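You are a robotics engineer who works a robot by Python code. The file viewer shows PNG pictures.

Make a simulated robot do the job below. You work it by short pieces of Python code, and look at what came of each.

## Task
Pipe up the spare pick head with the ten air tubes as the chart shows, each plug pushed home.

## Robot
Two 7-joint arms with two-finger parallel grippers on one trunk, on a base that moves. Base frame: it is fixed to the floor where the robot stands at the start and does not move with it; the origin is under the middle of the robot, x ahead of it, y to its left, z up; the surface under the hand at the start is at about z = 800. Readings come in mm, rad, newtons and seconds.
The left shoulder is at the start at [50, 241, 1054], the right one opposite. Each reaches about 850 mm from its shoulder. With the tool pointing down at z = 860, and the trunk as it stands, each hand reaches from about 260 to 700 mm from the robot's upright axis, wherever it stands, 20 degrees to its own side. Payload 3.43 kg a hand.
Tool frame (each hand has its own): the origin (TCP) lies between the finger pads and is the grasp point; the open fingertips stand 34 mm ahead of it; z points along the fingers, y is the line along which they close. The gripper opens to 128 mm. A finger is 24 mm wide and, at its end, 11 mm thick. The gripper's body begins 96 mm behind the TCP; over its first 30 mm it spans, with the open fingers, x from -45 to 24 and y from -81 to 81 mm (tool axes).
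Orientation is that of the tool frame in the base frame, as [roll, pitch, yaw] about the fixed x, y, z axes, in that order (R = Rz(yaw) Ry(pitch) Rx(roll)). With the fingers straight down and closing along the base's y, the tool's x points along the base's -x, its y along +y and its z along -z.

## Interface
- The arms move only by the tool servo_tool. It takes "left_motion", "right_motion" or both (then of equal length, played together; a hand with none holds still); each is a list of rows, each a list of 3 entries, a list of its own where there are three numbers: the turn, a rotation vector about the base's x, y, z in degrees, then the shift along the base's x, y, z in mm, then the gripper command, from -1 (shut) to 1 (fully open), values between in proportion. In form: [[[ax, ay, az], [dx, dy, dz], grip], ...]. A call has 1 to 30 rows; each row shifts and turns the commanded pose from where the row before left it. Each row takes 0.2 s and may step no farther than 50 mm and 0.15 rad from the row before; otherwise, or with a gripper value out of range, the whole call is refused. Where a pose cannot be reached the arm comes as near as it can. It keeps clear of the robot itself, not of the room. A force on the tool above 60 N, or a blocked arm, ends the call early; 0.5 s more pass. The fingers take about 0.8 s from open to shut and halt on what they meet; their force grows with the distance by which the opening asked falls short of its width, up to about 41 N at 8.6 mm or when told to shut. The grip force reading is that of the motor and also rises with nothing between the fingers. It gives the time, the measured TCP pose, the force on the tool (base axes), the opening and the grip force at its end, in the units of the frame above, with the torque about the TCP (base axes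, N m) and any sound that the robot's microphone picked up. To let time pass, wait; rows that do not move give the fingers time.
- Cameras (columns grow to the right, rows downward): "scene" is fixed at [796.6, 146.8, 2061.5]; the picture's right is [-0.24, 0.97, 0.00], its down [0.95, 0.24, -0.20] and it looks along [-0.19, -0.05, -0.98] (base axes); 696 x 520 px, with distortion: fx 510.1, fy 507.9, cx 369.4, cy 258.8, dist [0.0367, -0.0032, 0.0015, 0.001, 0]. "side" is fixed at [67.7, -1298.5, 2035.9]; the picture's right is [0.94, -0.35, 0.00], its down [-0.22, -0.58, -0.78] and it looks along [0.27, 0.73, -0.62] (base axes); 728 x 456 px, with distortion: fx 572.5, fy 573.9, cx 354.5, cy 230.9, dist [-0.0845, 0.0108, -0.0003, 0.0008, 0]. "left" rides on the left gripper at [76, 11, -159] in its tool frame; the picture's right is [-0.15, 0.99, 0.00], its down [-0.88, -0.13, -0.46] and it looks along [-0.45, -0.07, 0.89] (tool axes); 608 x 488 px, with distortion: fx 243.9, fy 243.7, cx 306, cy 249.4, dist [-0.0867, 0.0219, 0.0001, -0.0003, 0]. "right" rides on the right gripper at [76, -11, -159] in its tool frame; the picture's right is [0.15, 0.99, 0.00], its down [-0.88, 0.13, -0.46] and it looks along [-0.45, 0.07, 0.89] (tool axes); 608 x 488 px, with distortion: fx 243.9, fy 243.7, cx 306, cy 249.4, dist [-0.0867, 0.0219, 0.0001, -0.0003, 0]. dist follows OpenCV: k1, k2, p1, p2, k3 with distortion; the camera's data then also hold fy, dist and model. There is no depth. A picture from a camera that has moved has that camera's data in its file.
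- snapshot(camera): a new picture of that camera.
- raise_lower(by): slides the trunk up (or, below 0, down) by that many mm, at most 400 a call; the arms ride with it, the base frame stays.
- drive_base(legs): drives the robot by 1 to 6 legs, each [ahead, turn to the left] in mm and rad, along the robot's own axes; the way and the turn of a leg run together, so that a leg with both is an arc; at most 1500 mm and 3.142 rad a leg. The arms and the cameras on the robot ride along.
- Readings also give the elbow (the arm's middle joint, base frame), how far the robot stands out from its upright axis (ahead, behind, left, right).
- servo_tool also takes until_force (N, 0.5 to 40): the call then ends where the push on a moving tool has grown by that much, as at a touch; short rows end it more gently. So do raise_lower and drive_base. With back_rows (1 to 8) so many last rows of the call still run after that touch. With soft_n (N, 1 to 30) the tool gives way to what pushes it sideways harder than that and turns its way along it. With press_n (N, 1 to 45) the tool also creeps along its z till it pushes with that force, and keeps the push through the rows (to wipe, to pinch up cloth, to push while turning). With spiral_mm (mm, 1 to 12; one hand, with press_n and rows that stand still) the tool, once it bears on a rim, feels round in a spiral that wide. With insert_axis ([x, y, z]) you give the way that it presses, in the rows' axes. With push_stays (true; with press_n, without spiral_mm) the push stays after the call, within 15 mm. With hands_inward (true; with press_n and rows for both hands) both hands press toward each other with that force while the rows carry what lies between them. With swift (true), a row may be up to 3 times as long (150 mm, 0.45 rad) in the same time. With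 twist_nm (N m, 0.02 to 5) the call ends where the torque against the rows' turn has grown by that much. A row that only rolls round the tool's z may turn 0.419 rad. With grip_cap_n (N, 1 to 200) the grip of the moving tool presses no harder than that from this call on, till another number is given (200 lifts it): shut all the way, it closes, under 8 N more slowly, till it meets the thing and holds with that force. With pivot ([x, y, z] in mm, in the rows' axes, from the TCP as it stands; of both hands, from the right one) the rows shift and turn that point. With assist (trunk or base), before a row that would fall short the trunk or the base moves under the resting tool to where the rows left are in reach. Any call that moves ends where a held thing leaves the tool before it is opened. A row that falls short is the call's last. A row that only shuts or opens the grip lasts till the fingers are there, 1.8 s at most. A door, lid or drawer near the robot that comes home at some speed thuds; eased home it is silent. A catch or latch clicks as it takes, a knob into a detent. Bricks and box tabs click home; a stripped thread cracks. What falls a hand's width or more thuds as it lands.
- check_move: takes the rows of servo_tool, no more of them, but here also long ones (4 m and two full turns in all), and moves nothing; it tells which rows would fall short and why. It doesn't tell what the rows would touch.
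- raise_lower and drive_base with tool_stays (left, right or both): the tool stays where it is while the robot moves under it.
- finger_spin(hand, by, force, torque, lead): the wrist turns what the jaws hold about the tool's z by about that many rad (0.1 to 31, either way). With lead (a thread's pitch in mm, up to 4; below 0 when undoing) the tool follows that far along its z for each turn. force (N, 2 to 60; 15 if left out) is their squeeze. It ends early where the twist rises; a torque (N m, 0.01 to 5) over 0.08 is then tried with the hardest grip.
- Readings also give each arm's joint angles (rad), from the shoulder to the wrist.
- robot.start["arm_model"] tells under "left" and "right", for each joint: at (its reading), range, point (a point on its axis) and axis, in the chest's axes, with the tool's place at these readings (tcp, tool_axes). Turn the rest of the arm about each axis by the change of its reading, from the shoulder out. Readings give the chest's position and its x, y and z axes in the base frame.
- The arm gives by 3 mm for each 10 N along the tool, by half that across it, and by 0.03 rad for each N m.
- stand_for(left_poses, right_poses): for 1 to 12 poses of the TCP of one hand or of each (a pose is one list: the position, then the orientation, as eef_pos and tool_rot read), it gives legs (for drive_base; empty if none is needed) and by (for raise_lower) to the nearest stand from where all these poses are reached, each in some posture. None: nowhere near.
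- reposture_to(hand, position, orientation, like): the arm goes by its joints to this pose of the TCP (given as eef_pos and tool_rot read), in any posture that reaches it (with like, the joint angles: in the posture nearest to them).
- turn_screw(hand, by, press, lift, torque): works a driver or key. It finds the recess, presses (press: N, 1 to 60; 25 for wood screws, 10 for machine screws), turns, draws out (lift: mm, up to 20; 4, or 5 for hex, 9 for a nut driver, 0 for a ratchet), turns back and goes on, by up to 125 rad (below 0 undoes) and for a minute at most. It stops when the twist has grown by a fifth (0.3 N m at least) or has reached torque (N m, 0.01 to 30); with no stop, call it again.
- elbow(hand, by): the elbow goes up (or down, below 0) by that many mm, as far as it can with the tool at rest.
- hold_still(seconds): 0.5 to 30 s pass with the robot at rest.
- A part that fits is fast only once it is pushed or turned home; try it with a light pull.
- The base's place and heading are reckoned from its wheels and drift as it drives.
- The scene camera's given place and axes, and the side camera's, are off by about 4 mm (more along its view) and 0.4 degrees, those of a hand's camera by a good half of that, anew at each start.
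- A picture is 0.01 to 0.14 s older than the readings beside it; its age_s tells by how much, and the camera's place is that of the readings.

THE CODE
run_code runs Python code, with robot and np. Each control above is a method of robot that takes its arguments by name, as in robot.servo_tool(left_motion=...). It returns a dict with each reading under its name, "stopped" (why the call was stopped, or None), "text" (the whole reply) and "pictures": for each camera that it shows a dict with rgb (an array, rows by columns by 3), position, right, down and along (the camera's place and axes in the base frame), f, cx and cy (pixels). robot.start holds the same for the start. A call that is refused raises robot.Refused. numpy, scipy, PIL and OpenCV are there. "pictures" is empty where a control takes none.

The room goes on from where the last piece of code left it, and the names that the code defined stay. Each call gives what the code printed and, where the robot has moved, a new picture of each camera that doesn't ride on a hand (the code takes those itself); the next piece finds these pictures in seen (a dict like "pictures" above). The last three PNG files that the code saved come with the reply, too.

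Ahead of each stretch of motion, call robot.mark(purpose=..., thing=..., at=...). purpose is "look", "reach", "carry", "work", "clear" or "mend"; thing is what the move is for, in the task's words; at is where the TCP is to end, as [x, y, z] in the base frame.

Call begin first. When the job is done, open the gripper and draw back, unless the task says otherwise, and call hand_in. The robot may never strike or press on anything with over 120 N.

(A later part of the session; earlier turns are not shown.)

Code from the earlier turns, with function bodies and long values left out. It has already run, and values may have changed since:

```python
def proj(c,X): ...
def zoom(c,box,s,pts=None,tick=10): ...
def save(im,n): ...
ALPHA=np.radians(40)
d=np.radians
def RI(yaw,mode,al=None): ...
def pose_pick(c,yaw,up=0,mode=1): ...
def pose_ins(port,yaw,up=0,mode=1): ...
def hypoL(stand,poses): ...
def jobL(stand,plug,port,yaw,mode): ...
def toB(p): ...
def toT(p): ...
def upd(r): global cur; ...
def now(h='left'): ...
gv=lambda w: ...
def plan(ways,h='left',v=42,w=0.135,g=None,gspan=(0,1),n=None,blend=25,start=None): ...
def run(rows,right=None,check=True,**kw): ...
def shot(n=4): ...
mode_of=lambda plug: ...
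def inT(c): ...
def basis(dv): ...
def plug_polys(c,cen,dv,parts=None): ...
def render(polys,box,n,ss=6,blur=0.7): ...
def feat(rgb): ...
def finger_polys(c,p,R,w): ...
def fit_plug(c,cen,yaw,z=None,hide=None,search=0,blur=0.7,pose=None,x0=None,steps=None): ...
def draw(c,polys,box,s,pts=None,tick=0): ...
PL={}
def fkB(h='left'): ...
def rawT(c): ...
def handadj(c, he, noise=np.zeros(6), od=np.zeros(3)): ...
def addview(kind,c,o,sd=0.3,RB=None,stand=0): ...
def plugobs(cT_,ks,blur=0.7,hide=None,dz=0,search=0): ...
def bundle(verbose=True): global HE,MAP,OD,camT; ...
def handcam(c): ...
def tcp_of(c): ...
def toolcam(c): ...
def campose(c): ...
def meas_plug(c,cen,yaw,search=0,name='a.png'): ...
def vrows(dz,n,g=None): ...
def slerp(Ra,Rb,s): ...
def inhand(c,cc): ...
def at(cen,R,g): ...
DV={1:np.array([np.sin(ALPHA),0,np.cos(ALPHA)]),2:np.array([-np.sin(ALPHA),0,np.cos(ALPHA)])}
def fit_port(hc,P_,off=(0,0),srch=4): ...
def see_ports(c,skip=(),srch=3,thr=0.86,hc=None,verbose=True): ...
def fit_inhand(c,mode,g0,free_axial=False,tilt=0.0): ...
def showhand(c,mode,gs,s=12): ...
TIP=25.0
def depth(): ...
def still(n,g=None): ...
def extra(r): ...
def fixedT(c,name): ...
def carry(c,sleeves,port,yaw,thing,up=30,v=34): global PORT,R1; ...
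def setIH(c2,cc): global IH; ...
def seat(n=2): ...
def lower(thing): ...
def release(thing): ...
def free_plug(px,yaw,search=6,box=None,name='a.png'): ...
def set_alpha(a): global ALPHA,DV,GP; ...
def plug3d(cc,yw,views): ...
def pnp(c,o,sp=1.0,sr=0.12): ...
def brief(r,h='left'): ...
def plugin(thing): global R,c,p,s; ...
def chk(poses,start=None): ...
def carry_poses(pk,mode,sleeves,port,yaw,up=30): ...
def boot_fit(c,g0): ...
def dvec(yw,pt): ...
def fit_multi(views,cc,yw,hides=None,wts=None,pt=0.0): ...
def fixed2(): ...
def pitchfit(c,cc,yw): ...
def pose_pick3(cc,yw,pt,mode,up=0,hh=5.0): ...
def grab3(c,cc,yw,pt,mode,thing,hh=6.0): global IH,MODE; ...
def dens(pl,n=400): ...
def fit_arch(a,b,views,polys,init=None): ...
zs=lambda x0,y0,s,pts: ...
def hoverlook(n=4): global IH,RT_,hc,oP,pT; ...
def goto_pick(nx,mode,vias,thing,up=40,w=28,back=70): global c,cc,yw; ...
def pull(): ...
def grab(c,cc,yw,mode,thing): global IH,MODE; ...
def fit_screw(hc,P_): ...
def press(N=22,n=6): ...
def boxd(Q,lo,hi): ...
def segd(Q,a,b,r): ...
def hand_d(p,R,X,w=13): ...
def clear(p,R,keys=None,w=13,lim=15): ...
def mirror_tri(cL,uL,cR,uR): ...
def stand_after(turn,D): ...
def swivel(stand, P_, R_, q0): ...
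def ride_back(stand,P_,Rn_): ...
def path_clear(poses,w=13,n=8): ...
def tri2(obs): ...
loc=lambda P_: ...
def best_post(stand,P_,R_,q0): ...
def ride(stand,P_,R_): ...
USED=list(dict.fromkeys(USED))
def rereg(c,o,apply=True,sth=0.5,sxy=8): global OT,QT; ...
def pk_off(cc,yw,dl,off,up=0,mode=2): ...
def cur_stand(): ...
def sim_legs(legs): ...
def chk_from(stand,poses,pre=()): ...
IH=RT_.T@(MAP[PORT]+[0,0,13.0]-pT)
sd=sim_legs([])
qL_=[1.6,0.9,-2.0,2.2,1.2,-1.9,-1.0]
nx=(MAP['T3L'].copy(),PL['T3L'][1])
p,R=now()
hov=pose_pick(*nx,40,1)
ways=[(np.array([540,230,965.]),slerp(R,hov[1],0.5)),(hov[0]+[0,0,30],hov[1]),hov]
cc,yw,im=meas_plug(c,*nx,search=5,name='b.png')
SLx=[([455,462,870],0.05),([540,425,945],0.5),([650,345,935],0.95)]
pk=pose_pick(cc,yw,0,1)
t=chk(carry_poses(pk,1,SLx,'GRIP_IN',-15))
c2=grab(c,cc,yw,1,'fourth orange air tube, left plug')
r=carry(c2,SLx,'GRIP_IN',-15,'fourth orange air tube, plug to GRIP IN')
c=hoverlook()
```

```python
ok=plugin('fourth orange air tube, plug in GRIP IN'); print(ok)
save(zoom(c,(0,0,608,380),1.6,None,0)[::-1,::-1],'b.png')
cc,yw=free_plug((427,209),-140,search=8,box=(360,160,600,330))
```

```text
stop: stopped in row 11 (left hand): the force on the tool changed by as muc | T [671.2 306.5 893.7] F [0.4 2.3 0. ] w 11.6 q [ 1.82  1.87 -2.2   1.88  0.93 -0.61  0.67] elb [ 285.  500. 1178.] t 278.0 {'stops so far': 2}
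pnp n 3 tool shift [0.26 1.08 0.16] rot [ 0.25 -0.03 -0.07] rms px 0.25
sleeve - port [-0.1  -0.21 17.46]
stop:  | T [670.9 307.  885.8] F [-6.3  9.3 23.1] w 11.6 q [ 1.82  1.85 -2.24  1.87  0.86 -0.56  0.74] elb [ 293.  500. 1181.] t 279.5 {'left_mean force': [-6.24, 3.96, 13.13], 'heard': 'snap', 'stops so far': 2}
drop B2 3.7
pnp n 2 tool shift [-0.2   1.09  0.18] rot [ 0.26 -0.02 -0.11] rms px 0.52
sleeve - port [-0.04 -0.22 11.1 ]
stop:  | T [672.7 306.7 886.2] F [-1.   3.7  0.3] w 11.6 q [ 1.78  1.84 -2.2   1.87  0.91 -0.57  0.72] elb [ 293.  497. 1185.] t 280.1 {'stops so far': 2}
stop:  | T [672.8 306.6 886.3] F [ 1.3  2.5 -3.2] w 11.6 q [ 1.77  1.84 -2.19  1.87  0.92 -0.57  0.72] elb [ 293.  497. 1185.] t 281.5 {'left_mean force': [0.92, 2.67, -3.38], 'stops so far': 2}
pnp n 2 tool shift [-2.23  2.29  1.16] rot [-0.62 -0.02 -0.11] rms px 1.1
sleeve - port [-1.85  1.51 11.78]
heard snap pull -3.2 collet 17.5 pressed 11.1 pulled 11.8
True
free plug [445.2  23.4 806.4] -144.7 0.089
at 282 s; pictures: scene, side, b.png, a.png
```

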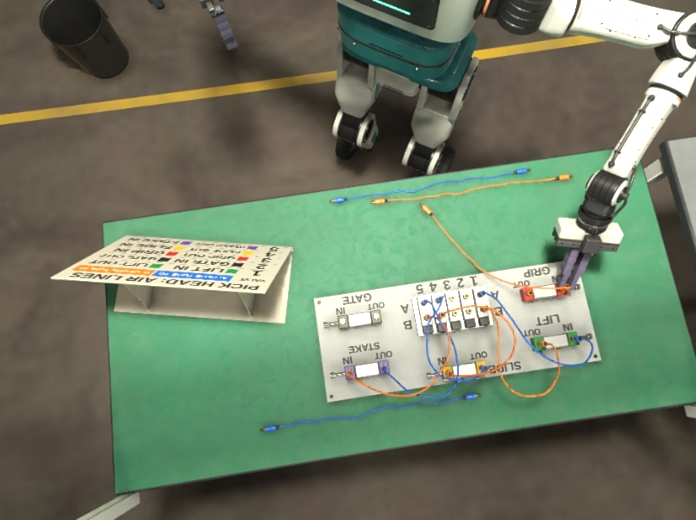

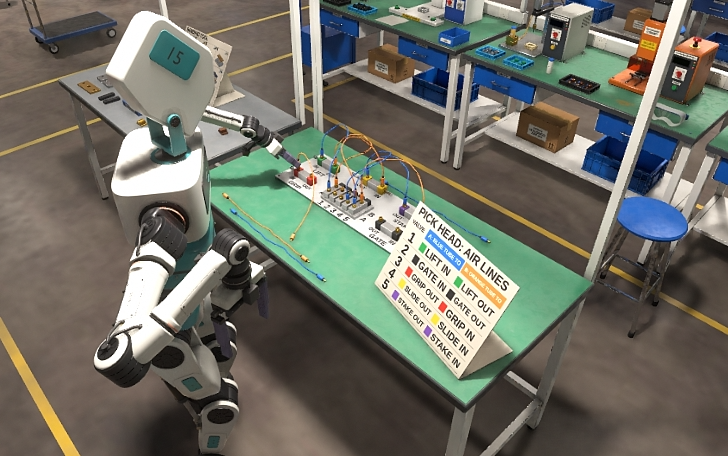

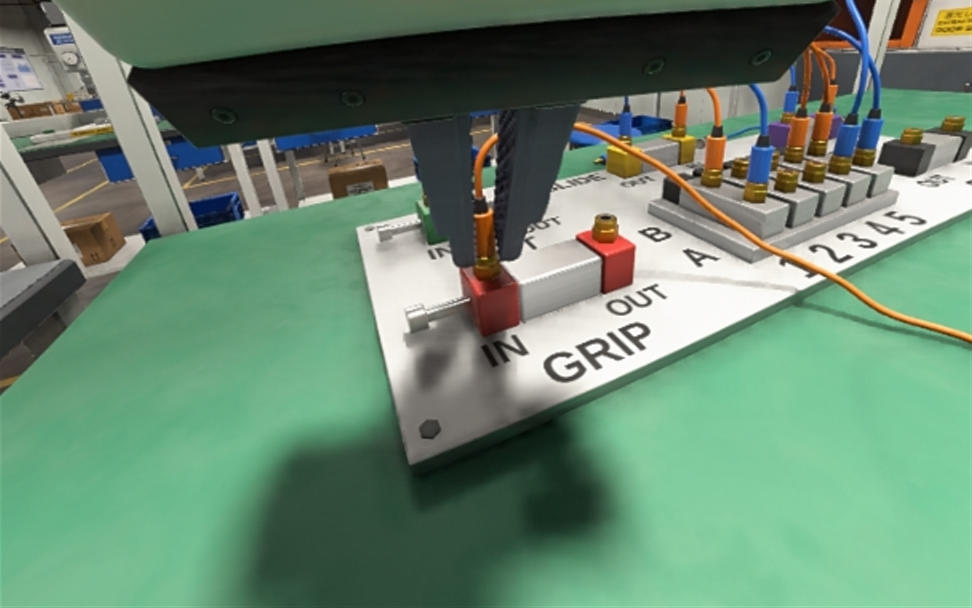

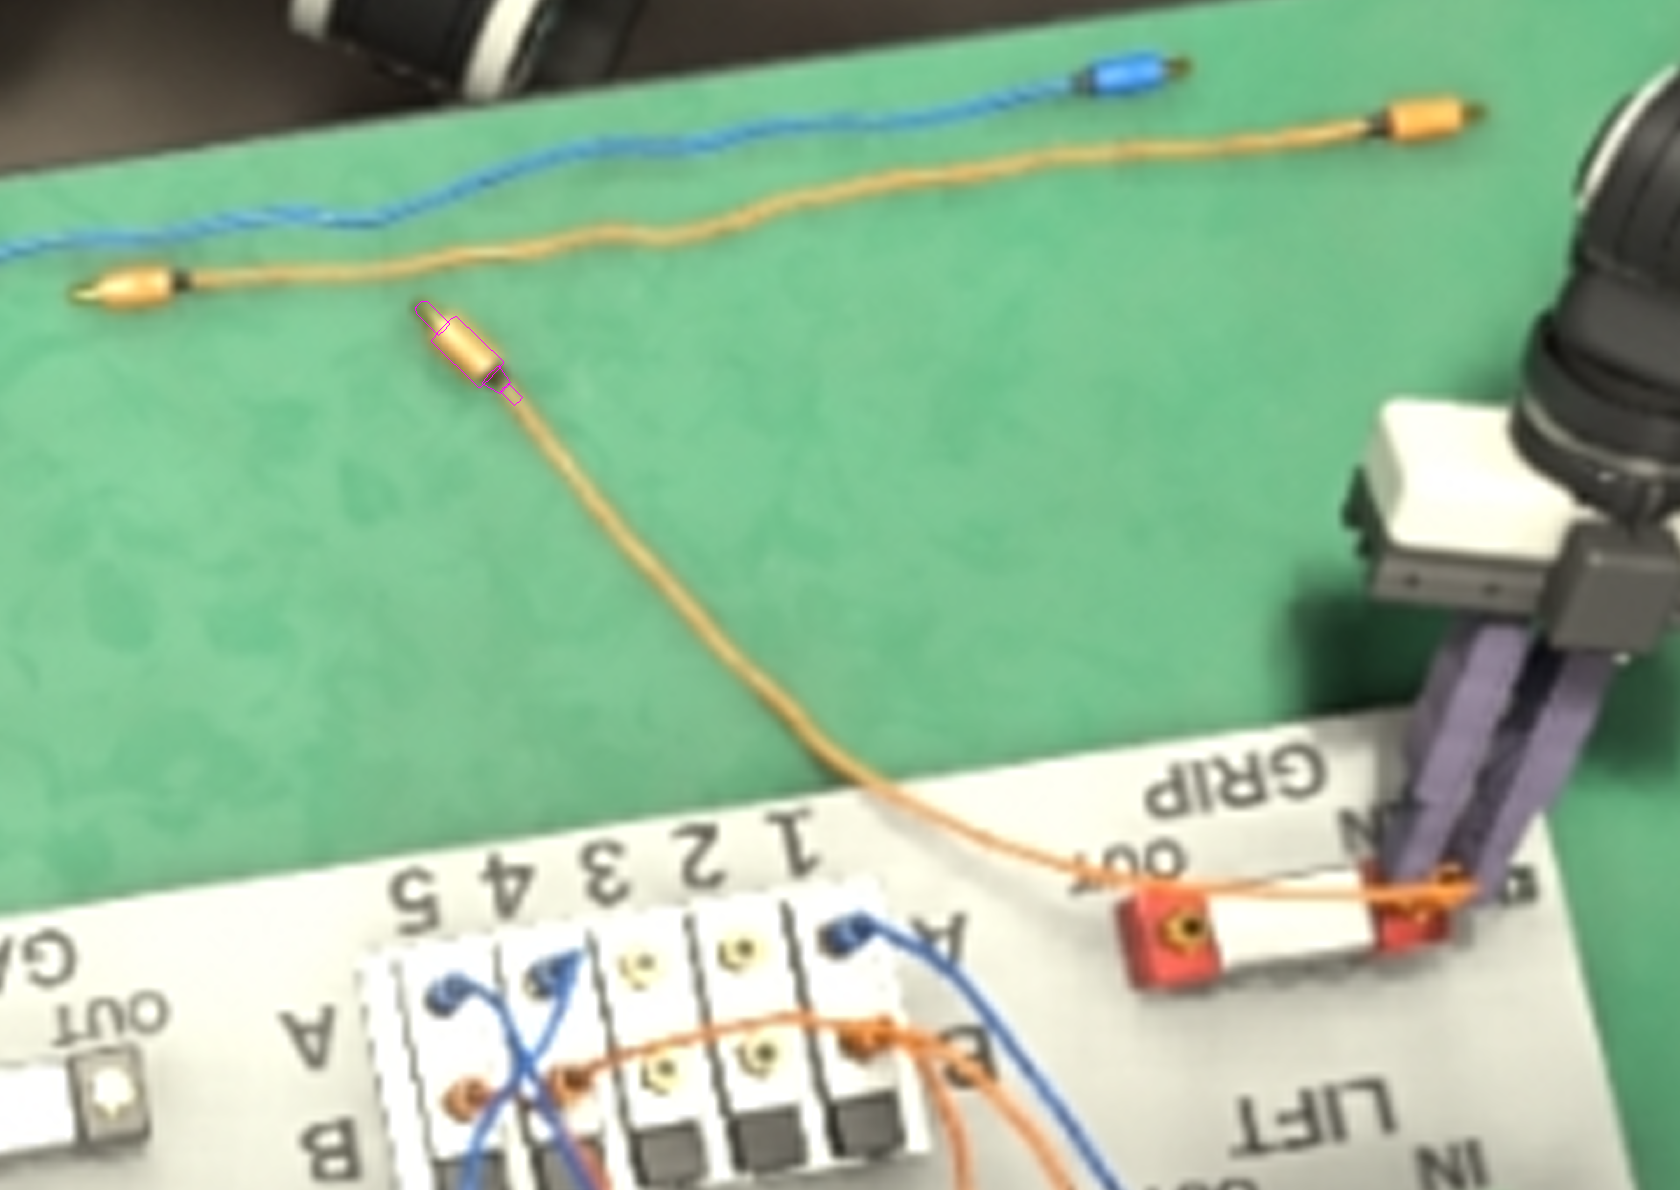

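```python
p,R=now(); nx=(cc,yw)
SLx=[([455,30,865],0.03),([540,40,935],0.55),([650,38,925],1.0),([700,37,908],1.0)]
for al in (40,43):
    set_alpha(al); hov=pose_pick(*nx,40,2); pk=pose_pick(*nx,0,2)
    ways=[(p-70*R[:,2],R),(np.array([570,230,975.]),slerp(R,hov[1],0.35)),(np.array([500,100,950.]),slerp(R,hov[1],0.8)),(hov[0]+[0,0,35],hov[1]),hov]
    rows=plan(ways); print(len(rows),robot.check_move(left_motion=rows)['text'][:300]); 
    cp=carry_poses(pk,2,SLx,'B3',0,up=26); print(chk(ways+cp)[:300]); print(path_clear([(p,R)]+ways+cp,20))
    print(best_post(sim_legs([]),*pk,[1.5,1.2,-2,1.9,-1.3,-1.0,1.5]))
set_alpha(40)
```

```text
21 every row is in reach
every row is in reach
{}
(np.float64(0.8), [1.17, 1.07, -1.75, 1.43, -0.74, 1.2, 1.15], [454.0, 342.0, 1143.0])
21 every row is in reach
every row is in reach
{}
(np.float64(0.83), [1.17, 1.08, -1.72, 1.49, -0.82, 1.17, 1.22], [453.0, 347.0, 1145.0])
at 282 s; pictures: scene, side
```

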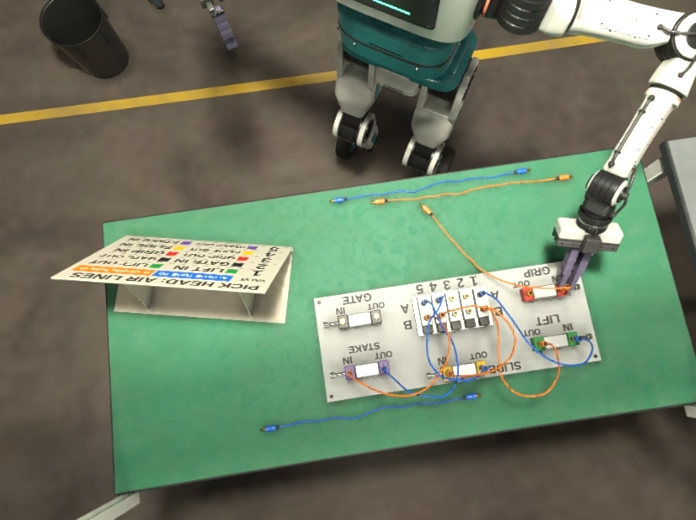

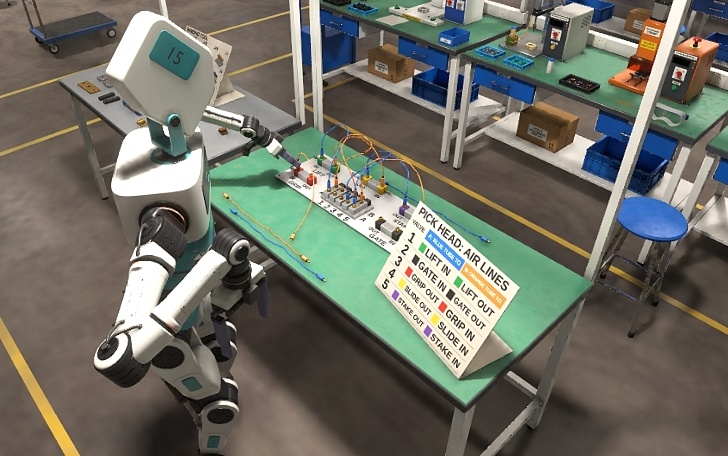

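```python
release('fourth orange air tube, plug in GRIP IN')
p,R=now(); hov=pose_pick(*nx,45,2)
robot.mark(purpose='reach',thing='fourth orange air tube, free plug',at=toB(hov[0]-[0,0,45]).tolist())
ways=[(p-70*R[:,2],R),(np.array([570,230,975.]),slerp(R,hov[1],0.35)),(np.array([500,100,950.]),slerp(R,hov[1],0.8)),(hov[0]+[0,0,35],hov[1]),hov]
r=run(plan(ways,g=gv(28),gspan=(0.4,0.8)))
c=shot(); cc,yw,im=meas_plug(c,*nx,search=12,name='b.png'); pitchfit(c,cc,yw); save(zoom(c,(0,0,608,330),2,None,50),'a.png')
```

```text
stop:  | T [672.3 305.1 889.1] F [0.5 1.  0.5] w 20.5 q [ 1.77  1.84 -2.19  1.87  0.92 -0.58  0.71] elb [ 296.  496. 1185.] t 282.5 {'left_mean force': [0.59, 1.52, -2.03], 'stops so far': 2}
stop:  | T [459.8  39.3 879.8] F [0.1 0.5 0.1] w 27.5 q [ 1.49  1.11 -2.04  1.53  2.52 -1.2  -1.97] elb [ 460.  349. 1181.] t 287.0 {'stops so far': 2}
plug [441.9  21.1 806.4] -146.2 was [445.2  23.4 806.4] -144.7 err 0.204
pitch fit [444.4  22.5 807.9] [-145.3   -6.9] 0.187
at 287 s; pictures: scene, side, b.png, a.png
```

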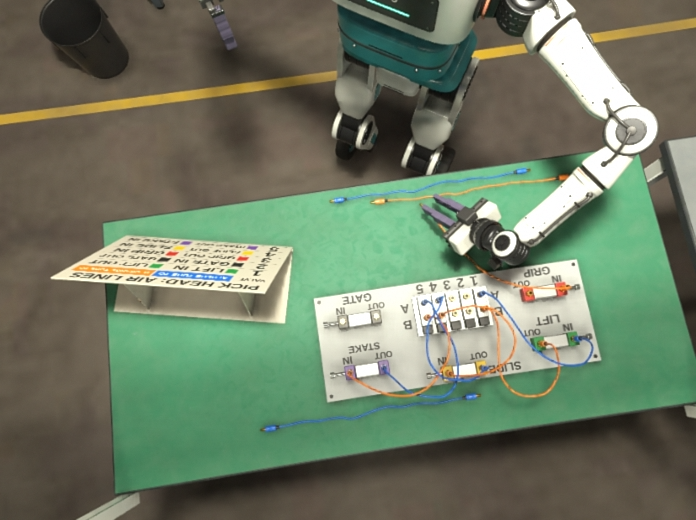

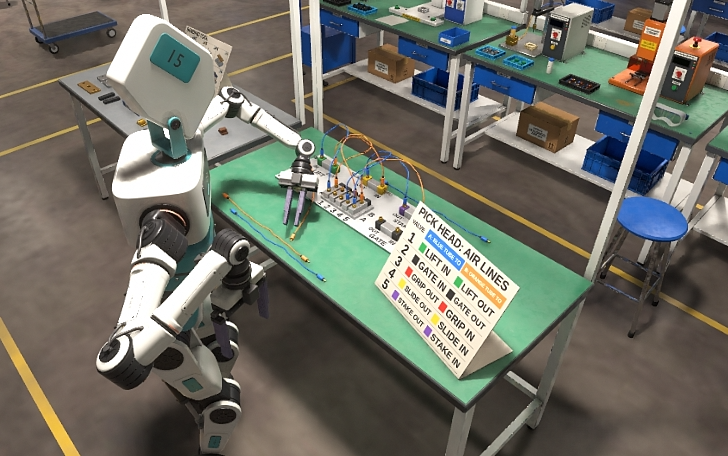

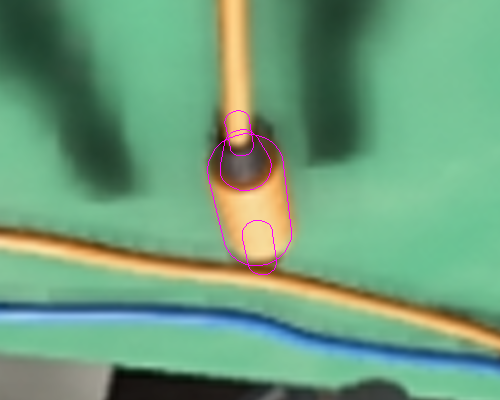

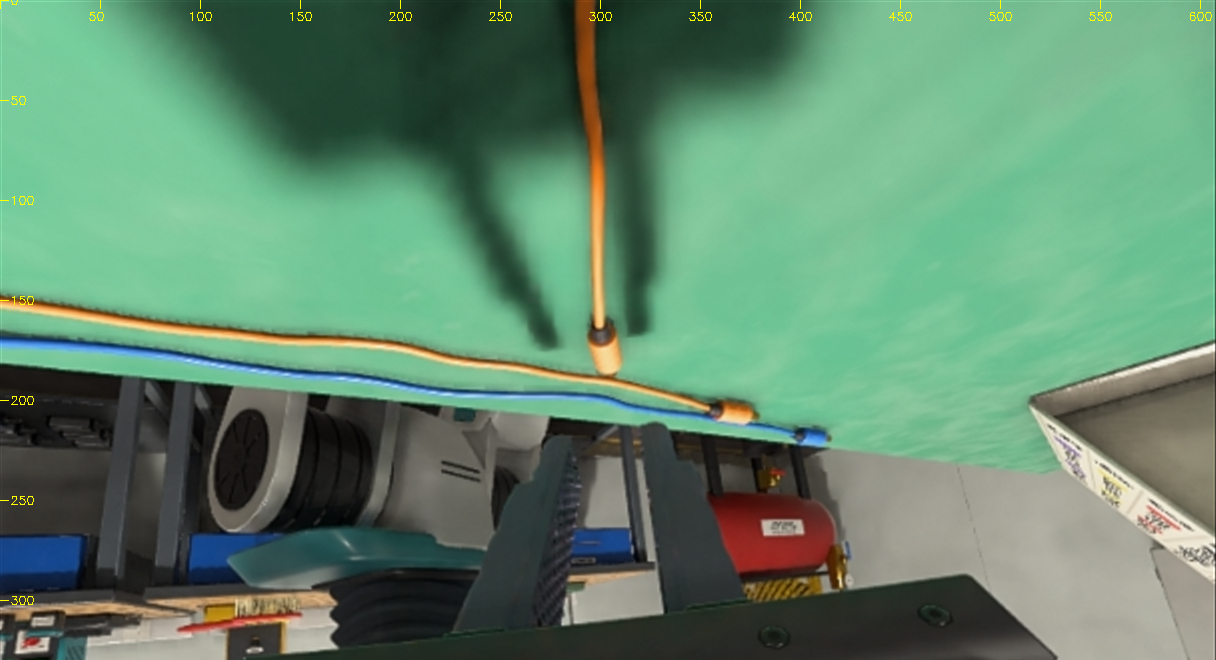

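```python
F2=fixed2(); hc=handcam(c); pp,RR=campose(c); fp=finger_polys(hc,pp,RR,c['w']+1)
c_,y_,pt_,im=fit_multi([hc,F2[0],F2[1]],np.array([444.4,22.5,807.9]),d(-145.3),hides=[fp,None,None],pt=d(-5)); save(im,'a.png')
c3_,y3_,pt3_,im=fit_multi([hc,F2[1]],np.array([444.4,22.5,807.9]),d(-145.3),hides=[fp,None],pt=d(-5))
save(zoom(c,(280,140,330,200),12,None,10),'b.png')
```

```text
3d plug [445.6  23.3 808.8] yaw -145.1 pitch -6.1
3d plug [444.7  22.7 808.1] yaw -145.2 pitch -6.3
at 287 s; pictures: a.png, b.png
```

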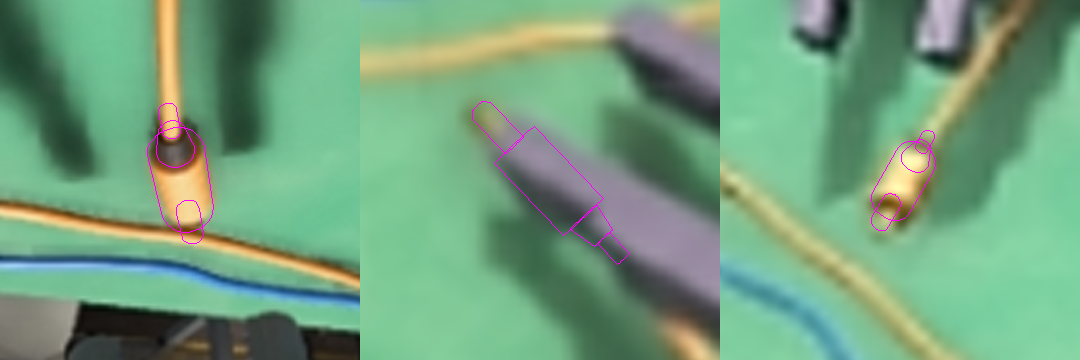

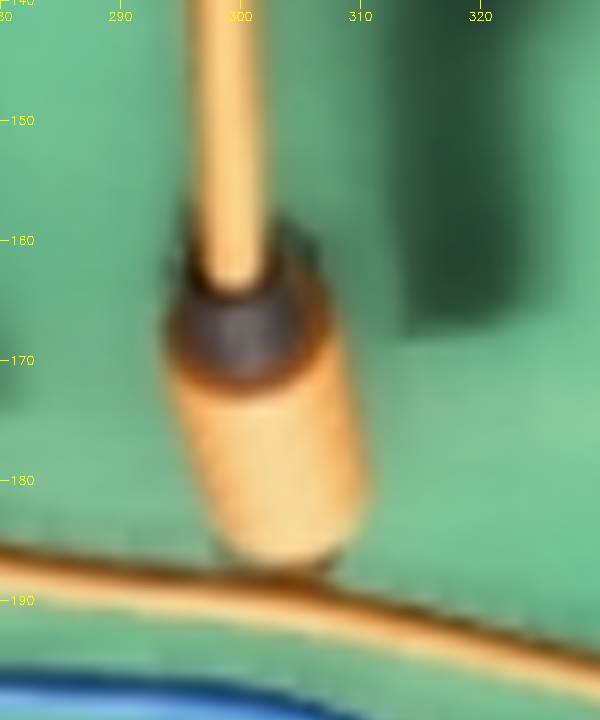

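```python
def grab4(c,cc,yw,pt,mode,thing,hh=6.0,sh=5.5):
    global IH,MODE
    tgt=pose_pick3(np.array(cc)-(sh-3)*dvec(yw,pt),yw,pt,mode,0,hh); robot.mark(purpose='reach',thing=thing,at=toB(tgt[0]).tolist())
    r=run(plan([(tgt[0]+[0,0,18],tgt[1]),(tgt[0]+[0,0,0.8],tgt[1])],v=14,blend=8,start=campose(c)))
    c1=shot(1); z=0.65*campose(c1)[0][2]+0.35*now()[0][2]; dz=float(np.clip(tgt[0][2]-0.2-z,-4,1)) if r['left_contact_force'][2]<2 else 0.5
    r=run([[[0,0,0],[0,0,dz],gv(24)],[[0,0,0],[0,0,0],-1]],check=False)
    c2=shot(2); MODE=mode; IH=inhand(c2,cc); s_=1 if MODE==1 else -1; corner=np.array([-12*s_,0,34.]); up=np.array([s_*np.cos(ALPHA),0,-np.sin(ALPHA)])
    print('dz',round(dz,1),'hh',round((IH-corner)@up,2),'sh',round((IH-corner)@DV[MODE],2))
    assert 9.5<r['left_grip_width']<12.5,'grip width'
    return c2
set_alpha(45)
c2=grab4(c,np.array([445.2,23.1,808.2]),d(-145.2),d(-6.5),2,'fourth orange air tube, free plug')
SLx=[([455,30,865],0.03),([540,40,935],0.55),([650,38,922],1.0),([698,37,906],1.0)]
r=carry(c2,SLx,'B3',0,'fourth orange air tube, plug to valve 3 B',up=27)
c=hoverlook()
```

```text
stop:  | T [463.4  35.1 833.8] F [-0.1 -1.  -0.3] w 27.5 q [ 1.33  1.04 -1.96  1.42  2.53 -1.18 -2.06] elb [ 463.  335. 1160.] t 288.4 {'stops so far': 2}
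stop:  | T [465.1  35.4 831. ] F [-0.6  0.6 -0.7] w 11.4 q [ 1.32  1.04 -1.96  1.41  2.53 -1.18 -2.07] elb [ 464.  336. 1155.] t 289.3 {'stops so far': 2}
dz -2.1 hh 6.38 sh 4.8
stop:  | T [693.6  34.4 917.6] F [ 0.2 -0.9 -0.5] w 11.4 q [ 1.71  0.92 -2.16  1.83  0.66 -1.17 -1.29] elb [ 480.  294. 1224.] t 293.3 {'stops so far': 2}
['B3', 'GATE_OUT', 'GATE_IN', 'GRIP_OUT']
pnp n 4 tool shift [ 1.43 -0.11 -0.77] rot [ 0.13 -0.04 -0.04] rms px 0.19
boot fit 0.91 -0.25 0.25
tip - port [ 1.87 -1.37 14.21] axis [-0.    0.01 -1.  ]
at 293 s; pictures: scene, side, a.png
```

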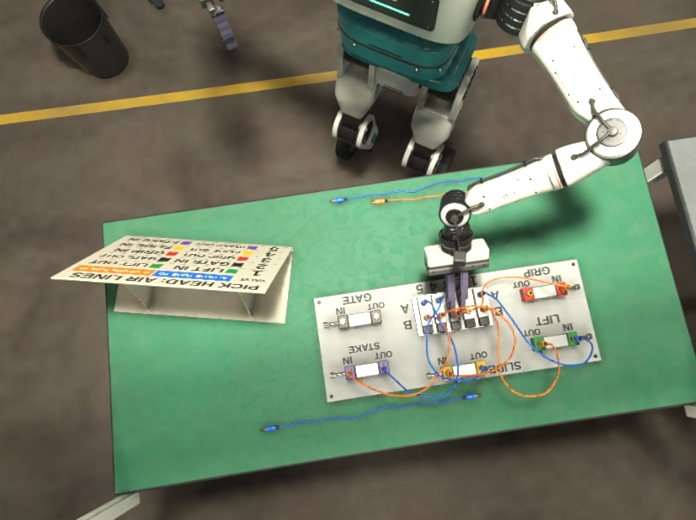

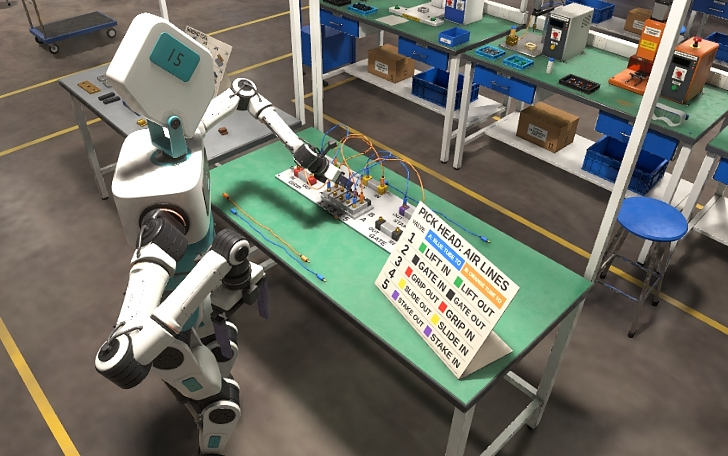

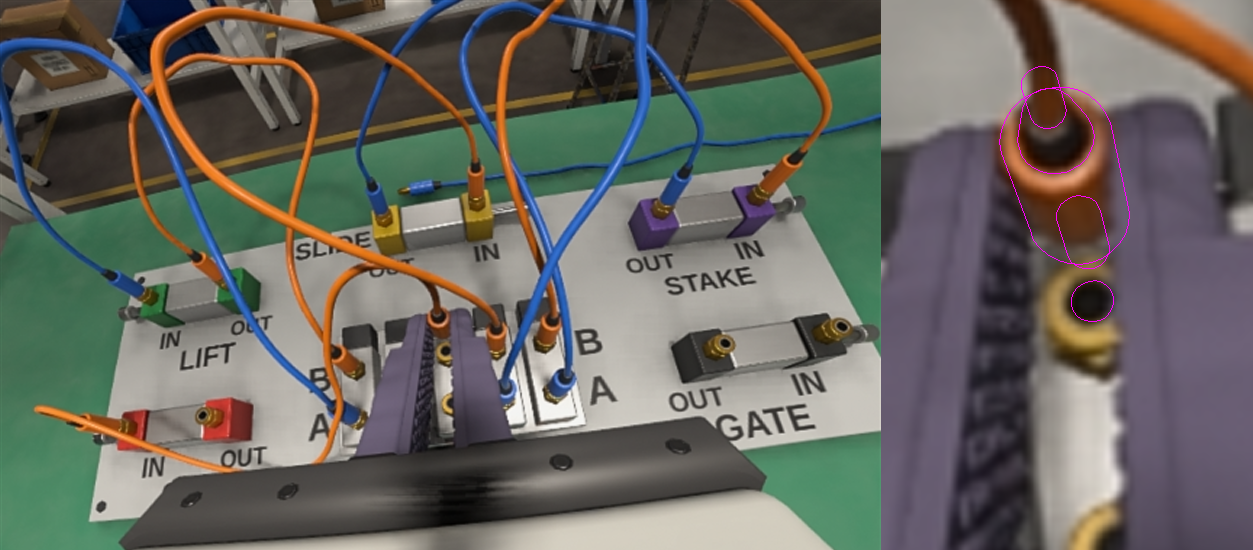

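```python
c=shot(6); o=see_ports(c,skip=USED,verbose=False); hc,pT,RT_=pnp(c,o)
u=proj(hc,pT+RT_@IH)[0]; box=(int(u[0])-14,int(u[1])-18,int(u[0])+16,int(u[1])+24)
cb=dict(hc); cb['rgb']=np.clip(255*(c['rgb']/255.)**0.6,0,255).astype(np.uint8)
tiles=[zoom(cb,box,12,None,0)]
for al in (45,41.5,38.5):
    dv=np.array([-np.sin(d(al)),0,np.cos(d(al))]); g=IH-12*DV[2]+12*dv
    tiles.append(draw(cb,[h for _,_,h in plug_polys(hc,pT+RT_@g,RT_@dv)],box,12))
save(np.hstack(tiles),'a.png')
```

```text
pnp n 4 tool shift [ 1.43 -0.11 -0.77] rot [ 0.13 -0.04 -0.04] rms px 0.19
at 293 s; pictures: a.png
```

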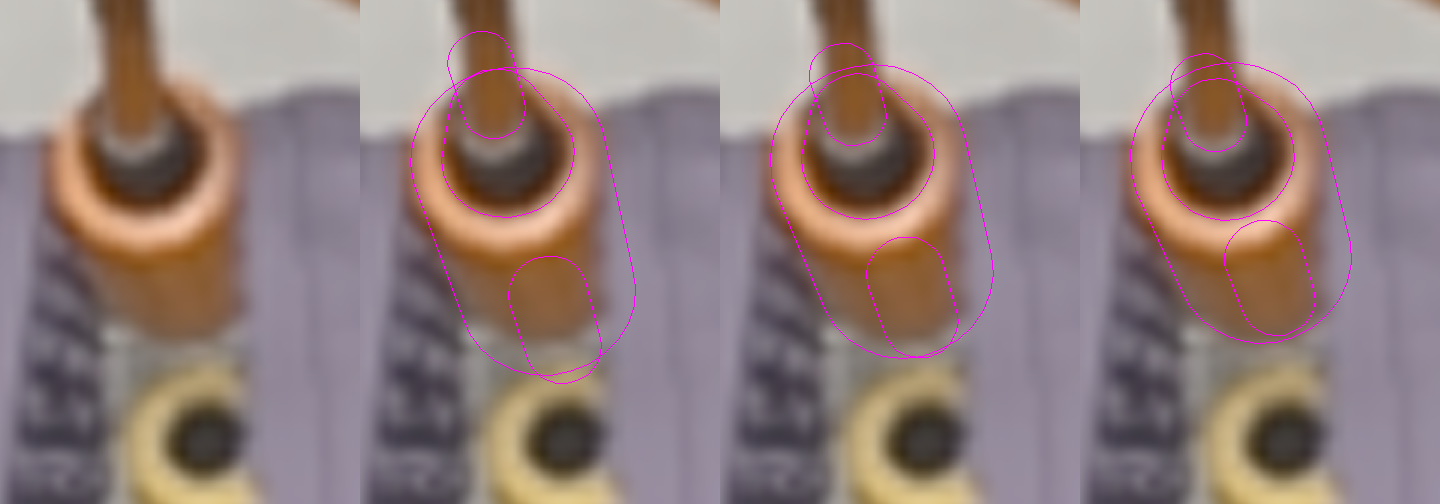

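```python
top_=IH-12*DV[2]; set_alpha(39); IH=top_+12*DV[2]; R1=RI(0,2)
tgt=at(MAP[PORT]+[0,0,TIP+8],R1,IH)
r=run(plan([tgt],start=(pT,RT_),n=2))
c=hoverlook()
```

```text
stop:  | T [693.3  36.  913.6] F [ 0.6 -0.6  0.4] w 11.4 q [ 1.73  0.92 -2.13  1.78  0.82 -1.12 -1.4 ] elb [ 478.  302. 1226.] t 294.1 {'stops so far': 2}
['GATE_OUT', 'GATE_IN', 'GRIP_OUT']
pnp n 3 tool shift [ 0.01  0.15 -0.76] rot [0.05 0.   0.02] rms px 0.08
boot fit 0.93 0.25 0.0
tip - port [-0.28 -0.47  8.15] axis [-0. -0. -1.]
at 294 s; pictures: scene, side, a.png
```

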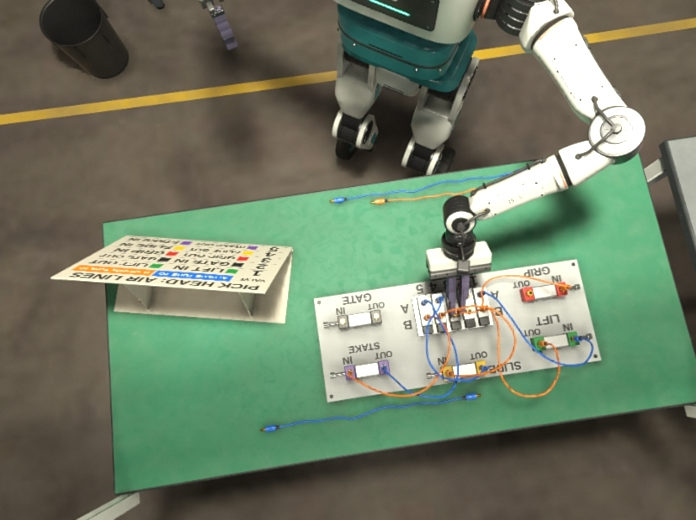

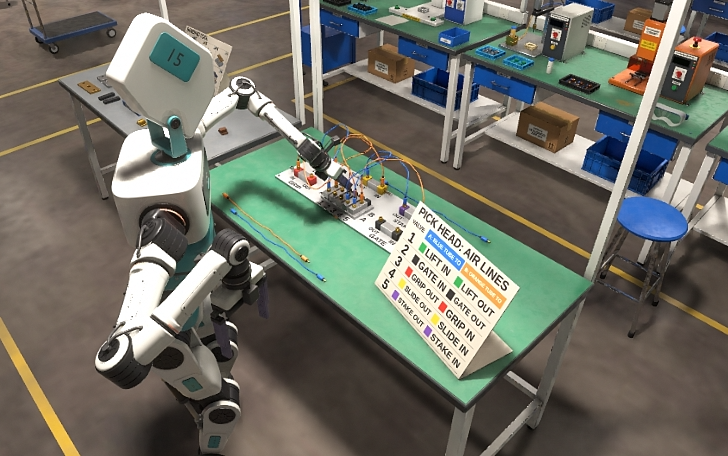

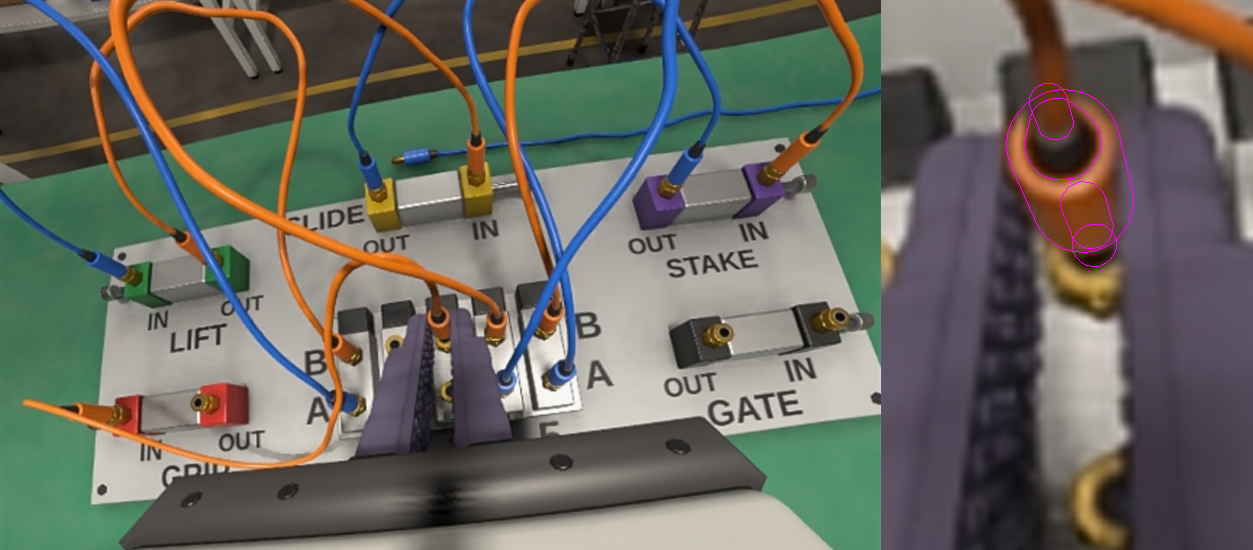

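```python
ok=plugin('fourth orange air tube, plug in valve 3 B'); print(ok)
save(zoom(c,(0,0,608,380),1.8,None,0),'a.png')
```

```text
stop: stopped in row 8 (left hand): the force on the tool changed by as much | T [691.9  36.2 901.2] F [-2.6  1.   1.4] w 11.4 q [ 1.7   0.92 -2.14  1.77  0.78 -1.11 -1.37] elb [ 482.  298. 1223.] t 296.2 {'stops so far': 2}
pnp n 4 tool shift [ 0.49  1.08 -0.03] rot [ 0.28 -0.02 -0.09] rms px 0.12
sleeve - port [ 0.03 -0.21 21.07]
stop:  | T [691.   36.9 894.8] F [-7.7  4.7 20.4] w 11.4 q [ 1.66  0.9  -2.14  1.76  0.74 -1.11 -1.33] elb [ 483.  290. 1215.] t 297.6 {'left_mean force': [-6.28, 0.85, 12.8], 'heard': 'snap', 'stops so far': 2}
pnp n 3 tool shift [ 0.55  0.48 -0.53] rot [ 0.22 -0.02 -0.04] rms px 0.15
sleeve - port [-0.16 -0.47 15.01]
stop:  | T [692.3  35.9 893.5] F [-3.4  3.7  4.6] w 11.4 q [ 1.67  0.91 -2.13  1.76  0.76 -1.11 -1.35] elb [ 479.  295. 1215.] t 298.6 {'stops so far': 2}
stop:  | T [692.8  36.  893.9] F [-1.8  2.1 -4.4] w 11.4 q [ 1.68  0.91 -2.13  1.76  0.78 -1.11 -1.37] elb [ 479.  294. 1216.] t 299.9 {'left_mean force': [-0.51, 1.49, -4.7], 'stops so far': 2}
pnp n 3 tool shift [ 2.06  0.59 -1.06] rot [ 0.18 -0.04  0.05] rms px 0.15
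sleeve - port [ 0.42 -0.43 15.21]
heard snap pull -4.4 collet 21.1 pressed 15.0 pulled 15.2
True
at 300 s; pictures: scene, side, a.png
```

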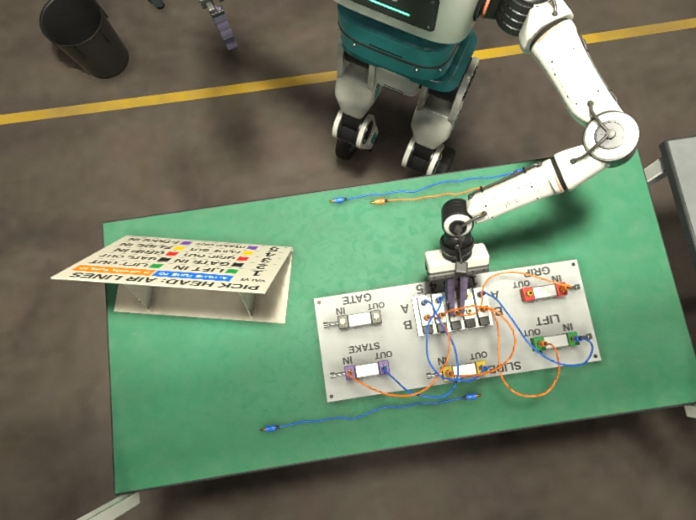

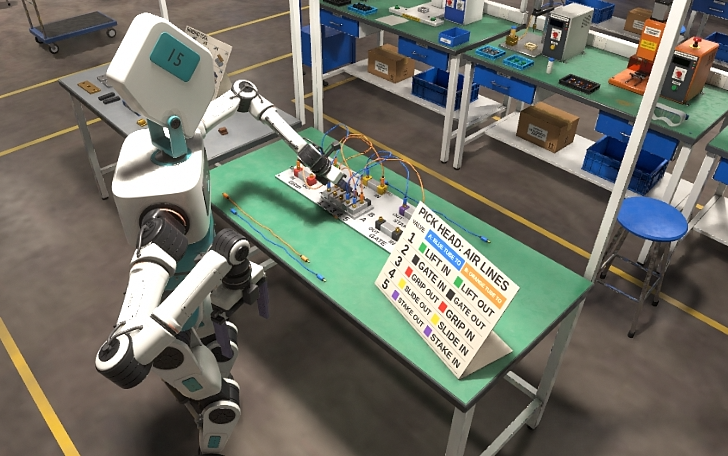

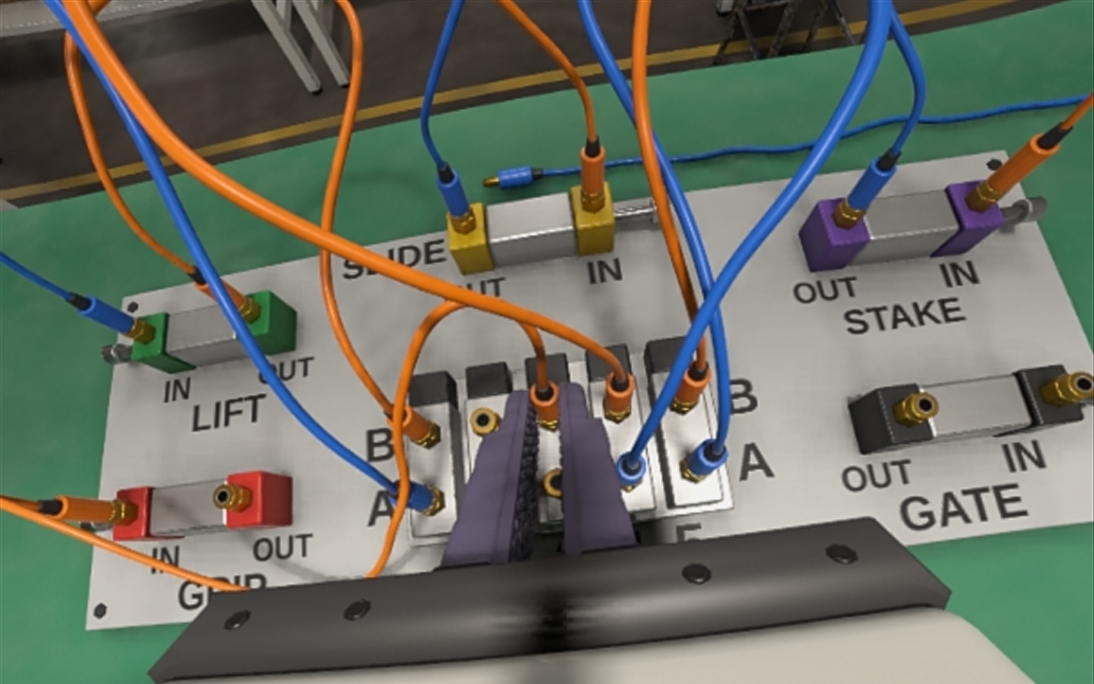

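```python
set_alpha(40); p,R=now(); nx=(MAP['T2L'].copy(),PL['T2L'][1]); hov=pose_pick(*nx,38,1); pk=pose_pick(*nx,0,1)
ways=[(p-80*R[:,2],R),(np.array([540,170,945.]),slerp(R,hov[1],0.5)),(hov[0]+[25,-45,22],slerp(R,hov[1],0.97)),hov]
rows=plan(ways); t1=robot.check_move(left_motion=rows)['text']; print(len(rows),t1[:300])
SLx=[([425,360,855],0.03),([520,220,925],0.5),([630,78,920],1.0),([698,71,905],1.0)]
t2=chk(ways+carry_poses(pk,1,SLx,'B2',0,up=26)); print(t2[:300])
if t1.startswith('every') and t2.startswith('every'):
    release('fourth orange air tube, plug in valve 3 B')
    robot.mark(purpose='reach',thing='fifth orange air tube, left plug',at=toB(pk[0]).tolist())
    r=run(plan(ways,g=gv(28),gspan=(0.4,0.8)))
    c=shot(); cc,yw,im=meas_plug(c,*nx,search=5,name='b.png')
    F2=fixed2(); save(zoom(F2[0],(400,240,620,360),5.5,None,20),'a.png'); save(zoom(F2[1],(270,120,400,220),8,None,20),'c.png')
```

```text
16 every row is in reach
every row is in reach
stop:  | T [692.4  36.1 895.9] F [0.3 0.4 0.1] w 21.4 q [ 1.68  0.91 -2.13  1.76  0.78 -1.11 -1.37] elb [ 481.  293. 1216.] t 301.3 {'left_mean force': [-0.81, 0.42, -1.27], 'stops so far': 2}
stop:  | T [412.2 359.5 873.2] F [ 0.1  0.9 -1.3] w 28.4 q [ 1.42  1.42 -2.19  2.27  1.   -1.9   0.  ] elb [ 397.  432. 1189.] t 305.0 {'stops so far': 2}
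plug [409.5 384.5 806.6] 88.4 was [410.9 383.3 806.6] 89.3 err 0.155
at 305 s; pictures: scene, side, b.png, a.png, c.png
```

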